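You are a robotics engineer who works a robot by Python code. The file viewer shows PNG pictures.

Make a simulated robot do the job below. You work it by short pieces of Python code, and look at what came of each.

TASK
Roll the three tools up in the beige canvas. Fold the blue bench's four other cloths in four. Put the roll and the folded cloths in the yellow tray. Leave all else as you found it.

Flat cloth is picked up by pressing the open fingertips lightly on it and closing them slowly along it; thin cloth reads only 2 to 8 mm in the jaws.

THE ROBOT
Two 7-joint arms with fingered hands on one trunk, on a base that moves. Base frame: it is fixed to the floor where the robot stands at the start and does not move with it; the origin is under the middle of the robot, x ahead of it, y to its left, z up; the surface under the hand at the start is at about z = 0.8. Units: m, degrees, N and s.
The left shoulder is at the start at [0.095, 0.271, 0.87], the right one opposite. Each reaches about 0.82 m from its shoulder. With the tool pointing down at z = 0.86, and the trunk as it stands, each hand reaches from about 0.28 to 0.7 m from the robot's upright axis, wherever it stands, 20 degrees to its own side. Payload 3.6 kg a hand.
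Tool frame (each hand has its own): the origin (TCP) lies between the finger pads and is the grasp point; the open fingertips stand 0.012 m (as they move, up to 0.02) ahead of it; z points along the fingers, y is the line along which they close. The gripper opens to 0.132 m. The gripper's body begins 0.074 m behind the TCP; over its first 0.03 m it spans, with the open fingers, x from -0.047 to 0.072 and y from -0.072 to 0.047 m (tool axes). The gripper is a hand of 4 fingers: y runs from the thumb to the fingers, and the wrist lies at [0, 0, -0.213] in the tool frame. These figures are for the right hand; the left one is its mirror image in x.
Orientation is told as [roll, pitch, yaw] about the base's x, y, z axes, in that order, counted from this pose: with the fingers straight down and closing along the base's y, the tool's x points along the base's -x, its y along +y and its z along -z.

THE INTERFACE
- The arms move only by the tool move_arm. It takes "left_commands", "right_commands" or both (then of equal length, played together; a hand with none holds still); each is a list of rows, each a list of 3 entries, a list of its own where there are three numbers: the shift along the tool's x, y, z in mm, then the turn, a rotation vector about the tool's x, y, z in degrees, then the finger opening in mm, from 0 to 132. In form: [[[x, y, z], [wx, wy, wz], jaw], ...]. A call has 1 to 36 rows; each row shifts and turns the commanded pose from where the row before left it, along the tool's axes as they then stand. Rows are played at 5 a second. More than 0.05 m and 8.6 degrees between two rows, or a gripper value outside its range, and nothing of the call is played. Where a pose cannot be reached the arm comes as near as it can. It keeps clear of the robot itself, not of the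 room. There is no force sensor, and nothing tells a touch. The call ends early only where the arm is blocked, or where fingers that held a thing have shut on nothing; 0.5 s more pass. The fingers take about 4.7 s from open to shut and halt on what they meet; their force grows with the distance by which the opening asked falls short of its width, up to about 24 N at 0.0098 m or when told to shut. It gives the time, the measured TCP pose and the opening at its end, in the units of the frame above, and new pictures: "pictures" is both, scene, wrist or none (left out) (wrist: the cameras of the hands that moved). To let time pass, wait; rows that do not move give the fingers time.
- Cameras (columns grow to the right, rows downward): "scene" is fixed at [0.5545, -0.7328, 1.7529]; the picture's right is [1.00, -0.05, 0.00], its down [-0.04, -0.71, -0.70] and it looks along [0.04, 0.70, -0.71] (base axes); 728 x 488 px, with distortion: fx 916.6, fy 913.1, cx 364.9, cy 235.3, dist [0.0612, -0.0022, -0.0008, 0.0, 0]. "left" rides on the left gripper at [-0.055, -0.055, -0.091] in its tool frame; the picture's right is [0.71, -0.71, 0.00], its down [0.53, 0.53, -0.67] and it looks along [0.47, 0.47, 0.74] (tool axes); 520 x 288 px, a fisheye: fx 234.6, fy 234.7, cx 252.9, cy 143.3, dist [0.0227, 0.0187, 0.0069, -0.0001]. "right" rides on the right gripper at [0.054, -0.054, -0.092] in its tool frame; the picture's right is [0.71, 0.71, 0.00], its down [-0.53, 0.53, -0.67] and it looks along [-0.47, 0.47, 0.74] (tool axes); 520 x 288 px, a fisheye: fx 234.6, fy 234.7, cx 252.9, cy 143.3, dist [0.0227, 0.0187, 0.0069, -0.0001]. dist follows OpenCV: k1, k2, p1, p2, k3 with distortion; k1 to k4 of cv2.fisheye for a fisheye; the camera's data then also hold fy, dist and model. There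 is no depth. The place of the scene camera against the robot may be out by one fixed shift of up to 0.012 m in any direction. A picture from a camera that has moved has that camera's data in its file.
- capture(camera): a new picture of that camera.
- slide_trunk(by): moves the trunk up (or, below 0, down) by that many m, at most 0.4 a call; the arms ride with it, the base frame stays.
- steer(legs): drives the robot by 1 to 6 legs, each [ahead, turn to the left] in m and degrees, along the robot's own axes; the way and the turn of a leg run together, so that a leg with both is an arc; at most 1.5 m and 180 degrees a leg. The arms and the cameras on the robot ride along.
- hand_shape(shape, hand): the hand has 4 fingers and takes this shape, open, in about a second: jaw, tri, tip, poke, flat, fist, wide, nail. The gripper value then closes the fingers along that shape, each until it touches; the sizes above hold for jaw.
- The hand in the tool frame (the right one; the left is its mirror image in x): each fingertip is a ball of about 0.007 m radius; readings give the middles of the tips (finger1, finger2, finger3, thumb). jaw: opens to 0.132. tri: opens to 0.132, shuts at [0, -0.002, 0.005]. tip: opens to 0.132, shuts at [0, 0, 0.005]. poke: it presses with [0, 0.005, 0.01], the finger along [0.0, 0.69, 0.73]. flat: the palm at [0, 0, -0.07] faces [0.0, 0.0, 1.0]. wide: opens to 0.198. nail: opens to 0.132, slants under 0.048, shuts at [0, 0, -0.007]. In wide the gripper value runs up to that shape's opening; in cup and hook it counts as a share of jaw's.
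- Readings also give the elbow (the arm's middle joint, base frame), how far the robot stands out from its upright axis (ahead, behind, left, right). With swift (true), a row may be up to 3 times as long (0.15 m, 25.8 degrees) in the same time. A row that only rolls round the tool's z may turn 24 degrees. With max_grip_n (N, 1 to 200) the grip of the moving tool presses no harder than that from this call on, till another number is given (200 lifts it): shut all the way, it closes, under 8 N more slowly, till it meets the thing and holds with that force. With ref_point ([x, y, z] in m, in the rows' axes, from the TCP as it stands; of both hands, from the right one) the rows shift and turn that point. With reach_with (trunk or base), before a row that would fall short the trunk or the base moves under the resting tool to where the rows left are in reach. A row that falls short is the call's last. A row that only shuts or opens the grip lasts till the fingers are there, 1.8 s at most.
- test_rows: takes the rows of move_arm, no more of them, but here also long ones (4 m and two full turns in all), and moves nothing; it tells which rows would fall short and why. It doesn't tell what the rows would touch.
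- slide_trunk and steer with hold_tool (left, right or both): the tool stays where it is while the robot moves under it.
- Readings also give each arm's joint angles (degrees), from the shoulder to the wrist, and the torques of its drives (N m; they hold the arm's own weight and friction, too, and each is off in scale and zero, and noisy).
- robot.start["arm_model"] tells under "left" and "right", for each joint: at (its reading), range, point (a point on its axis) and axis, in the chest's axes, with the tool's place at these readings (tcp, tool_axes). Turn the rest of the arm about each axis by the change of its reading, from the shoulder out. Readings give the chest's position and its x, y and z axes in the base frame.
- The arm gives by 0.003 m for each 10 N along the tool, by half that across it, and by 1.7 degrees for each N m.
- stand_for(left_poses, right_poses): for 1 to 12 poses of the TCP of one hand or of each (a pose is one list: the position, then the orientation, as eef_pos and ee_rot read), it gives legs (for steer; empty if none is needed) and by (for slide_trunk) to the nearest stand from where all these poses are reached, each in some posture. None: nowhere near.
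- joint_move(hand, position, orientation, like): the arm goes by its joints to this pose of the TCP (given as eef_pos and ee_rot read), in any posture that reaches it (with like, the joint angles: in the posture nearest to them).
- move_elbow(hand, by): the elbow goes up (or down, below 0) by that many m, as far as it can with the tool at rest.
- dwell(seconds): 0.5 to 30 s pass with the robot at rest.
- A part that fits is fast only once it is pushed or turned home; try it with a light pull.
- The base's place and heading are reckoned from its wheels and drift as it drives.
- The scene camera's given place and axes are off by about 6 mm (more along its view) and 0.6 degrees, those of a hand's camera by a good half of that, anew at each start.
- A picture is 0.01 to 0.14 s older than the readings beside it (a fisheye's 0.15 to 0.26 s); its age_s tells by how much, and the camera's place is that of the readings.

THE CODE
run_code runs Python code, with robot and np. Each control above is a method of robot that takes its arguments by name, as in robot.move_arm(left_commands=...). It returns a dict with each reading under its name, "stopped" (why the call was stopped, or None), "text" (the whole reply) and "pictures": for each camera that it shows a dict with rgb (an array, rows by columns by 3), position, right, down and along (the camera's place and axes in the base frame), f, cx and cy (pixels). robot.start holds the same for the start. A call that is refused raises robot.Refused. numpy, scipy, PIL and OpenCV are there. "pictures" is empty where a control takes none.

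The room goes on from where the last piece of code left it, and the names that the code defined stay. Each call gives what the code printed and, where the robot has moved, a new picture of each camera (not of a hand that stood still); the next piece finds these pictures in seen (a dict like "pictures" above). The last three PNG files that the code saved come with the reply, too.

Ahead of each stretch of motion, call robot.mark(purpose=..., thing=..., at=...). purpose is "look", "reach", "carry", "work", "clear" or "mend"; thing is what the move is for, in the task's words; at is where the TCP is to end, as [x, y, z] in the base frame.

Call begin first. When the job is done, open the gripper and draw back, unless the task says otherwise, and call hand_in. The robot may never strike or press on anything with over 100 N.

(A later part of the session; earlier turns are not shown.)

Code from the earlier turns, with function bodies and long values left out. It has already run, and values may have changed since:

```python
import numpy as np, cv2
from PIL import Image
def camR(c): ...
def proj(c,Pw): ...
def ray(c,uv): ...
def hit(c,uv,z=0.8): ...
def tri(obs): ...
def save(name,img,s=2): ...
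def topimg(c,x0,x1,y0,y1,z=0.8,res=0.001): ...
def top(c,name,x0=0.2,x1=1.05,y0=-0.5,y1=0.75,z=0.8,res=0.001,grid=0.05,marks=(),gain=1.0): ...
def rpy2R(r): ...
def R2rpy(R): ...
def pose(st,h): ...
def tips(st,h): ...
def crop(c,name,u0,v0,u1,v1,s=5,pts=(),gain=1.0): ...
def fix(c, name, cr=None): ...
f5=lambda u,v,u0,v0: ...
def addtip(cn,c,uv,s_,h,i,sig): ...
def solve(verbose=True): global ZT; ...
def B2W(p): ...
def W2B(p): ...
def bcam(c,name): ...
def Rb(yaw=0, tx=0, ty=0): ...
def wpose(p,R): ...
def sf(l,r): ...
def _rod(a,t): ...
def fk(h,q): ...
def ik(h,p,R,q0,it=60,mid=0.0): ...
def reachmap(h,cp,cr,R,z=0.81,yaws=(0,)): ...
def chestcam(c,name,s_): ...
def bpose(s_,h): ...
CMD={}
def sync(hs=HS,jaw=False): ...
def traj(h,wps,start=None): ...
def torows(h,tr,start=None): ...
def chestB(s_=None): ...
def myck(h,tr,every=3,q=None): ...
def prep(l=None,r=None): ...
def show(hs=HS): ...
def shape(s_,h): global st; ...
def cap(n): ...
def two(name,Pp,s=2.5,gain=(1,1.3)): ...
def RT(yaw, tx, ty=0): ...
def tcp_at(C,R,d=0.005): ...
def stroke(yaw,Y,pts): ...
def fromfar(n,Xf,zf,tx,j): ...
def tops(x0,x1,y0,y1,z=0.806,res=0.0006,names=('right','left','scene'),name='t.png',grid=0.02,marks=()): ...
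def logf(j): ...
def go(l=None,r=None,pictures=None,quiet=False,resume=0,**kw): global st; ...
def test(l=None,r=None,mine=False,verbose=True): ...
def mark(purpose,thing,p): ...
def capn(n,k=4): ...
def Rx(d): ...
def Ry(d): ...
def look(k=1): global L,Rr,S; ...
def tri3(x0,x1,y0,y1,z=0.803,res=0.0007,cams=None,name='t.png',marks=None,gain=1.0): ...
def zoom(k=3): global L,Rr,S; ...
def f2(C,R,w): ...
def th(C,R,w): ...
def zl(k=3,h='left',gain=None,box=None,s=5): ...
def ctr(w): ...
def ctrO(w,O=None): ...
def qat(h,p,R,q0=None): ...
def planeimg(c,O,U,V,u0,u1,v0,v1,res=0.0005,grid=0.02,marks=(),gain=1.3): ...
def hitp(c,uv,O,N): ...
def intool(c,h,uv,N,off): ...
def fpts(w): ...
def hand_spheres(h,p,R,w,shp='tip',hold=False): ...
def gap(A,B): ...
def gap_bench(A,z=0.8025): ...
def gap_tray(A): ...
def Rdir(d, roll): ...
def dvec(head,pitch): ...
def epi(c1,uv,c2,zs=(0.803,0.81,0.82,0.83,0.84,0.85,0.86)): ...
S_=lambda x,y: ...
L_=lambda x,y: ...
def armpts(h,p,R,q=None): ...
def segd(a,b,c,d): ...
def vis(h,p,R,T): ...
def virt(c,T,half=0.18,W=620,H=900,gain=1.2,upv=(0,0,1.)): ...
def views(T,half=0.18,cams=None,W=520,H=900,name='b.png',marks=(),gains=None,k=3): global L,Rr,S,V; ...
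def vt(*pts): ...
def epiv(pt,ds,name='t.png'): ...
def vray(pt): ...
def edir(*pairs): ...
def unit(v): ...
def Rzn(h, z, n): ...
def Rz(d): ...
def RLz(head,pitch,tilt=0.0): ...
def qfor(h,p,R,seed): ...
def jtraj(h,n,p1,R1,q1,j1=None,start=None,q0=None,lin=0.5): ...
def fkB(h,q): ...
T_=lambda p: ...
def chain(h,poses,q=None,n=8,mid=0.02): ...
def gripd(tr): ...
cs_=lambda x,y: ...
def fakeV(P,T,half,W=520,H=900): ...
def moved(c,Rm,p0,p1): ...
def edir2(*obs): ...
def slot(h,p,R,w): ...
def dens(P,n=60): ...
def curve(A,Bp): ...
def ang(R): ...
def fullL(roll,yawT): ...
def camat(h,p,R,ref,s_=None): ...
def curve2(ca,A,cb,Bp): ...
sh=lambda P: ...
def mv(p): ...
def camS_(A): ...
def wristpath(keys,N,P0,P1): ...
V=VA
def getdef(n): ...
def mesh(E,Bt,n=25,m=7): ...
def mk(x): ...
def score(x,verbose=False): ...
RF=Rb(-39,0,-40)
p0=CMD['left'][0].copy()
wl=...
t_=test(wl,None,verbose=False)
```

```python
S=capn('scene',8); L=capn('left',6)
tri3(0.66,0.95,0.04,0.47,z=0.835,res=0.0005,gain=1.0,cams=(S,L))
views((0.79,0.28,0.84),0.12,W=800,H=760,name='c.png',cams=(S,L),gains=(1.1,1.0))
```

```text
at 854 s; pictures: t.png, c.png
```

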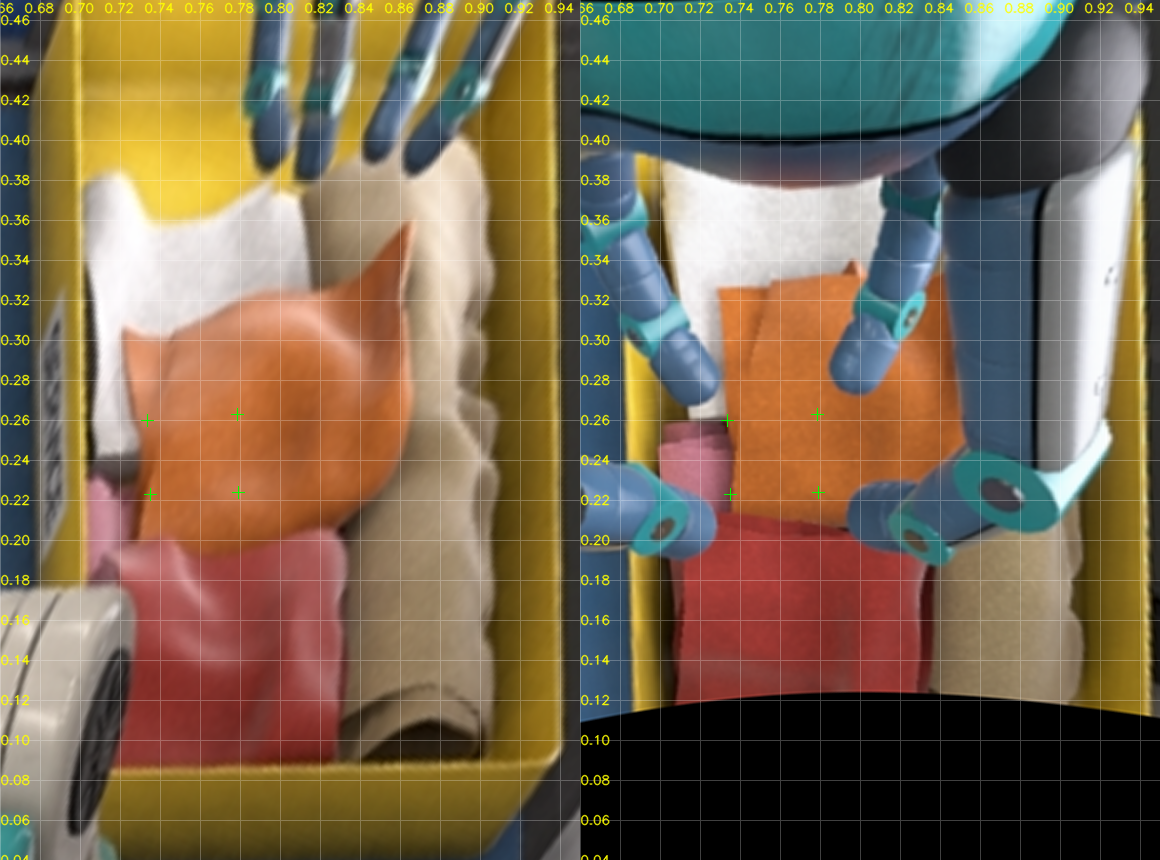

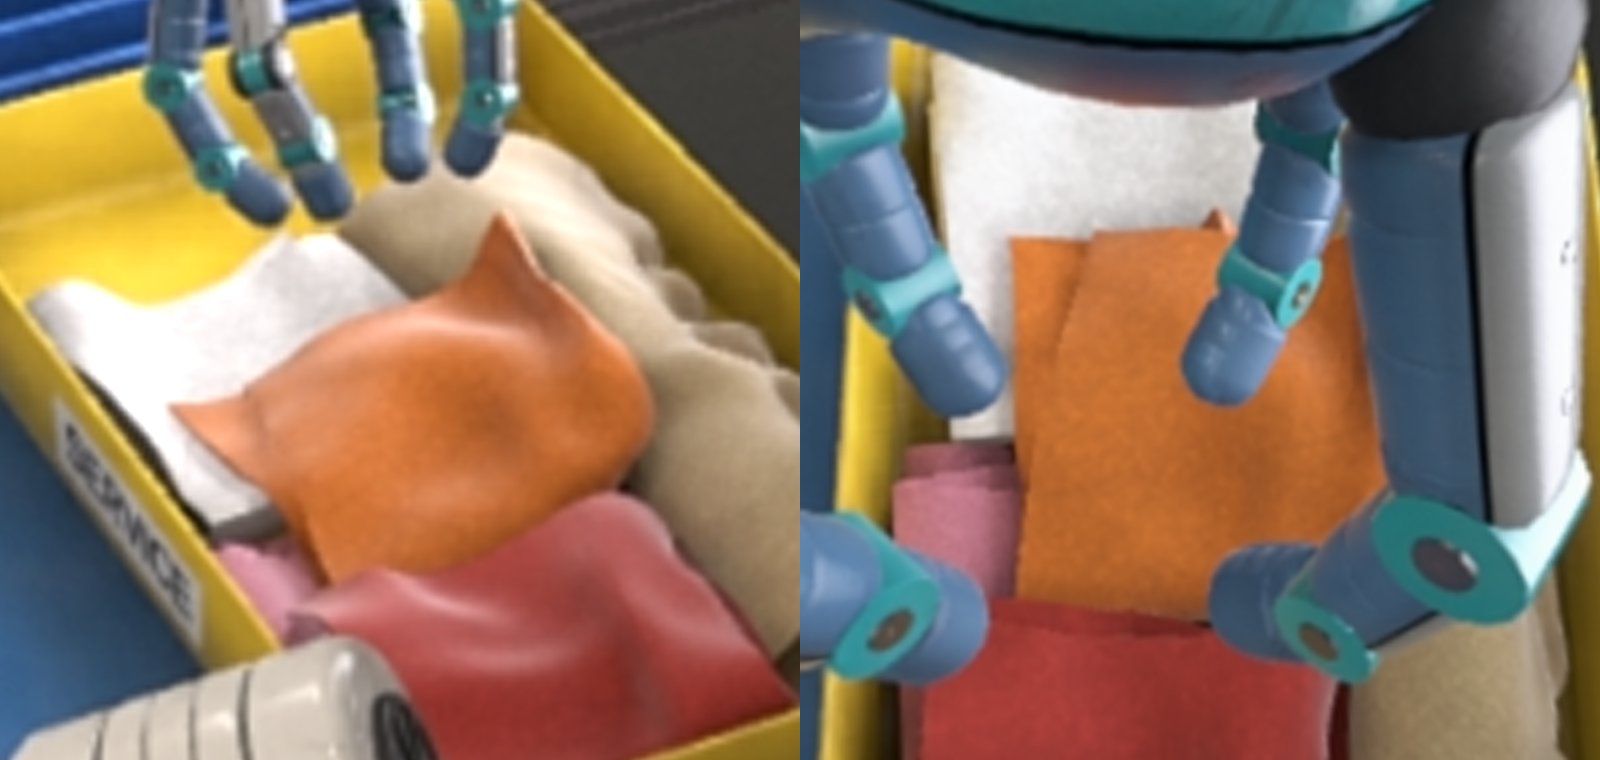

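```python
wl=[(14,[0.735,0.31,1.0],Rb(-42,12,-28),125)]
wr=[(14,[0.53,-0.29,1.0],Rb(15,22,8),112)]
t_=test(wl,wr,verbose=False); assert 'every row is in reach' in t_
mark('clear','red cloth',wl[-1][1]); go(l=wl,r=wr)
S=capn('scene',8); L=capn('left',6)
tri3(0.66,0.95,0.04,0.47,z=0.835,res=0.0005,gain=1.0,cams=(S,L))
views((0.80,0.29,0.84),0.11,W=800,H=760,name='c.png',cams=(S,L),gains=(1.1,1.0))
```

```text
t 857.1
left p [0.736  0.3095 1.0025] err mm [ 1.  -0.5  2.5] deg [-0.2  0.1 -0.2] w 0.1243 jaw q [ 87.  68. -82.  71. 126. -67.  62.] tau [15.31, 4.47, 5.66, -2.13, 0.31, 0.13, 0.05]
right p [ 0.5312 -0.2904  0.9987] err mm [ 1.2 -0.4 -1.3] deg [-0.2 -0.3  0. ] w 0.1091 tip q [ 45.  74. -22. 138.  80. -93. -38.] tau [9.78, 6.98, 4.12, -0.13, -0.3, 0.07, -0.11]
at 857 s; pictures: scene, right, left, t.png, c.png
```

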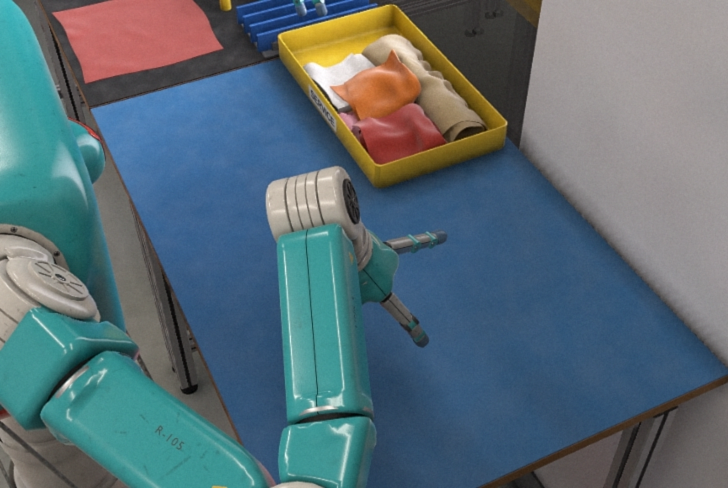

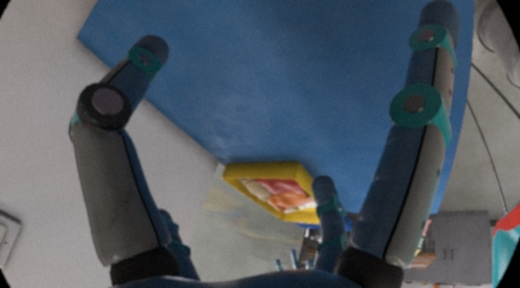

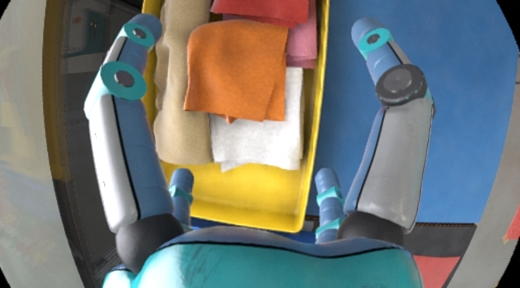

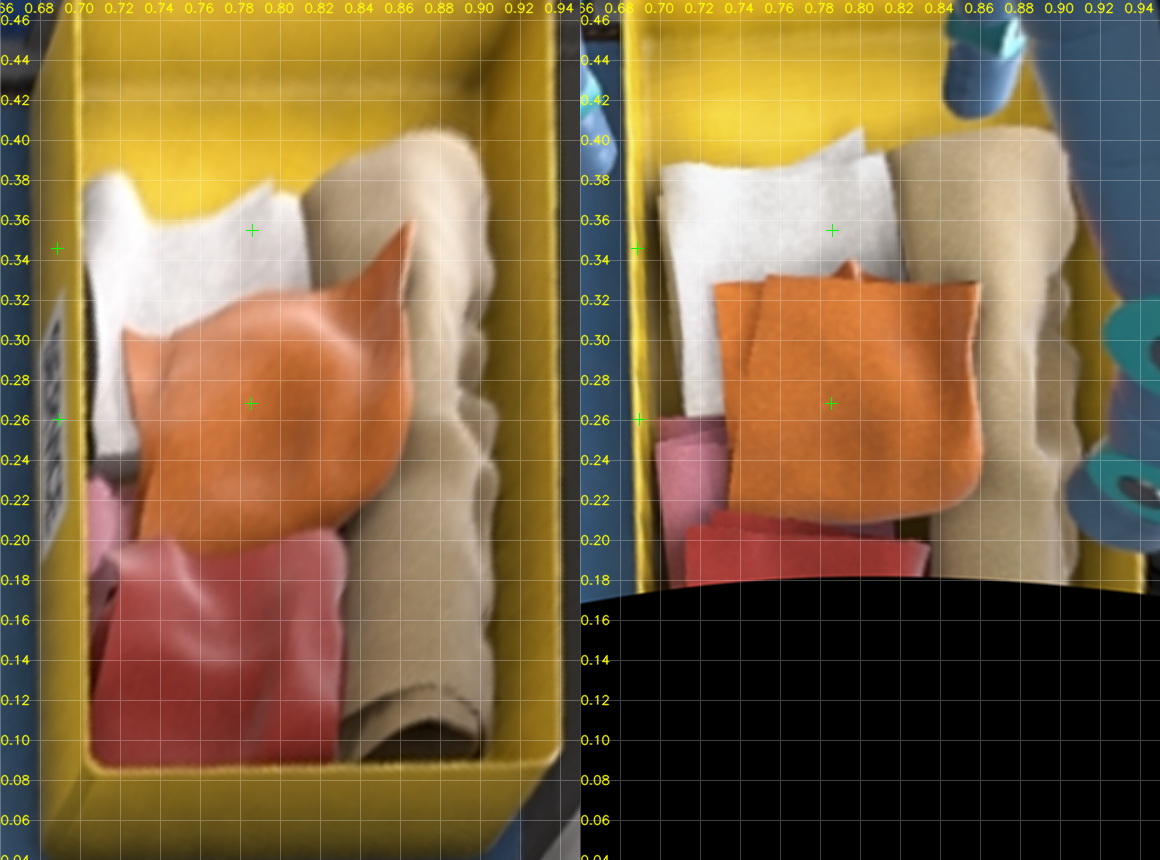

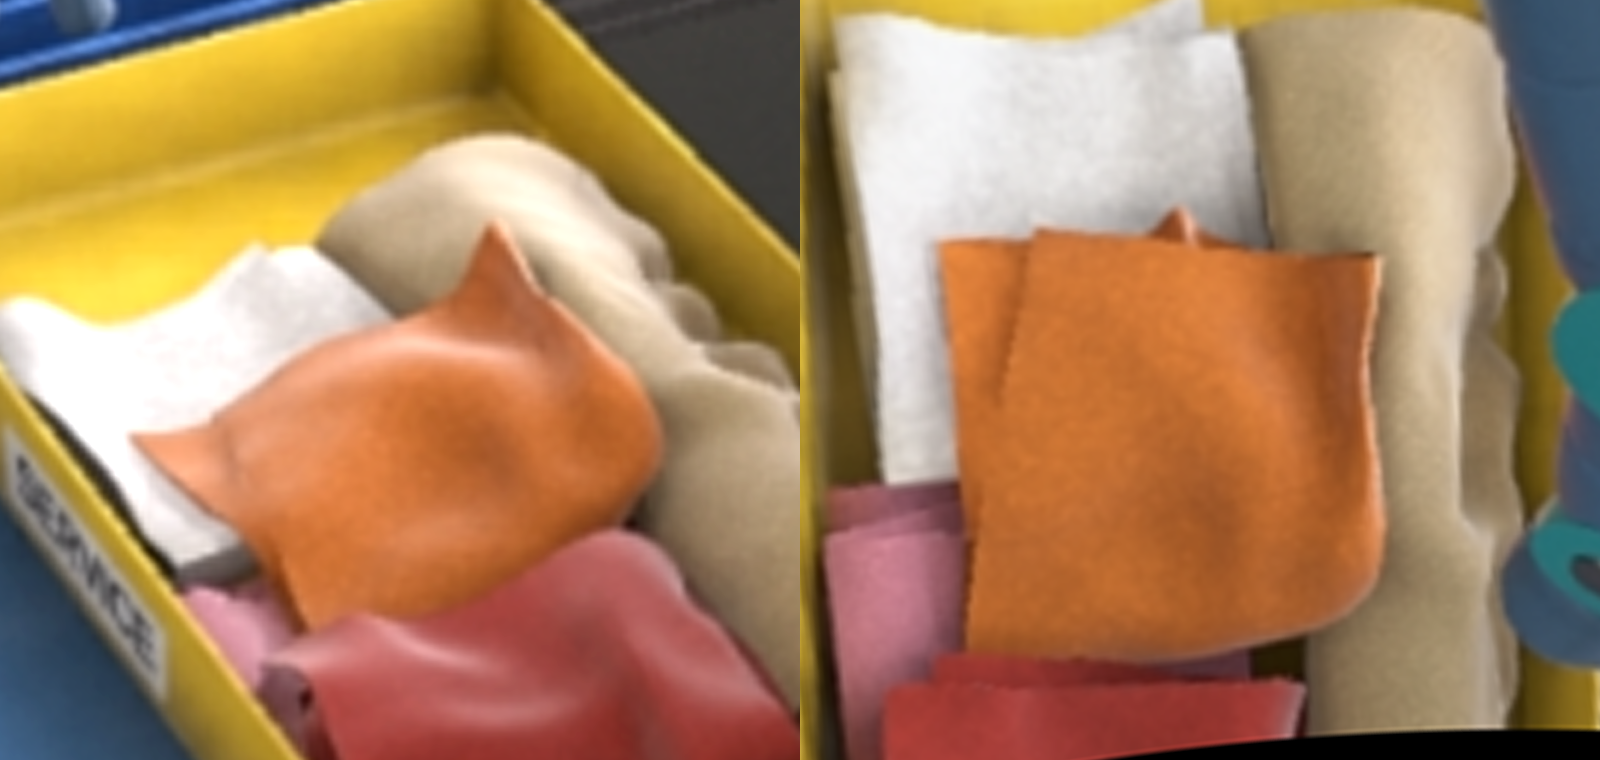

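```python
print('fin',vt((493,222),(1383,256)),'near corner',vt((132,436),(940,241)),vt((215,415),(1035,229)))
print(curve([(1100,232),(1180,240),(1260,250),(1320,253)],[(215,415),(300,358),(350,330),(410,316),(455,293),(493,222)]))
s0=robot.start['pictures']['scene']['rgb']; s1=robot.capture(camera='scene')['pictures']['scene']['rgb']
Image.fromarray(np.hstack([s0,s1])).save('cmp.png')
```

```text
fin (array([0.8477, 0.3252, 0.8604]), array([0.0003, 0.0003])) near corner (array([0.7297, 0.3298, 0.8162]), array([0.0021, 0.0021])) (array([0.7583, 0.3352, 0.8112]), array([0.0025, 0.0025]))
(1100, 232) (array([0.7749, 0.3352, 0.8165]), array([0.0002, 0.0002]))
(1180, 240) (array([0.7971, 0.332 , 0.8282]), array([0., 0.]))
(1260, 250) (array([0.8216, 0.3295, 0.8314]), array([0.0001, 0.0001]))
(1320, 253) (array([0.838 , 0.3283, 0.8388]), array([0., 0.]))
[[0.7749 0.3352 0.8165]
 [0.7971 0.332  0.8282]
 [0.8216 0.3295 0.8314]
 [0.838  0.3283 0.8388]]
at 857 s; pictures: cmp.png
```

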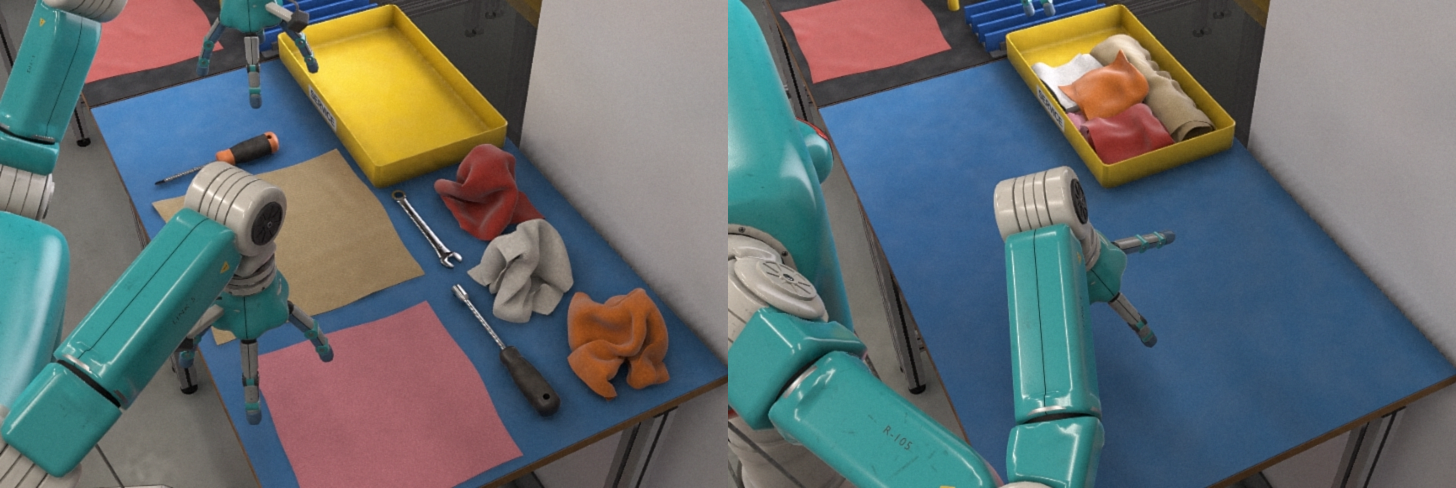

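```python
wl=[(10,[0.585,0.30,1.02],Rb(-42,18,-26),132)]
t_=test(wl,None,verbose=False); assert 'every row is in reach' in t_
mark('clear','yellow tray',wl[-1][1]); go(l=wl)
S=capn('scene',6); crop(S,'c.png',270,0,520,195,s=5)
```

```text
t 859.5
left p [0.5848 0.3005 1.0226] err mm [-0.2  0.5  2.6] deg [ 0.2 -0.3 -0.4] w 0.1309 jaw q [ 89.  96. -83. 119. 115. -52.  83.] tau [9.37, 1.92, 5.49, -2.42, 0.17, 0.27, 0.03]
at 860 s; pictures: scene, left, c.png
```

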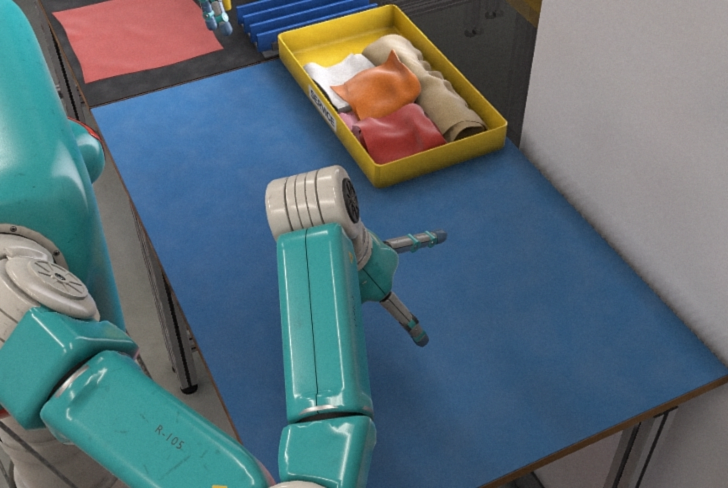

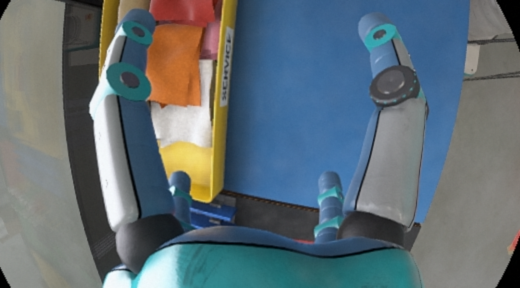

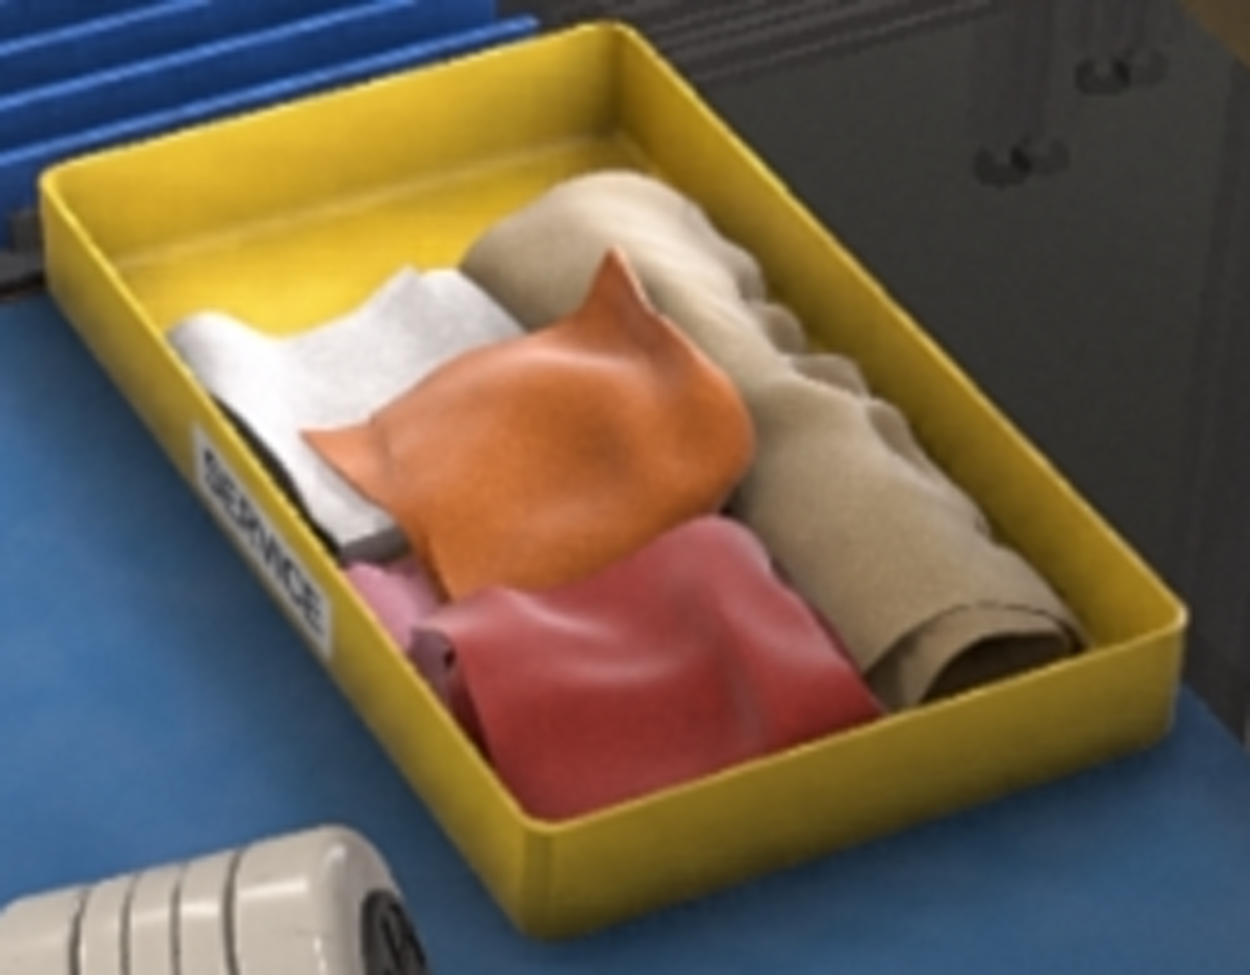

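Request:
hand_in()

```text
Handed in.
```

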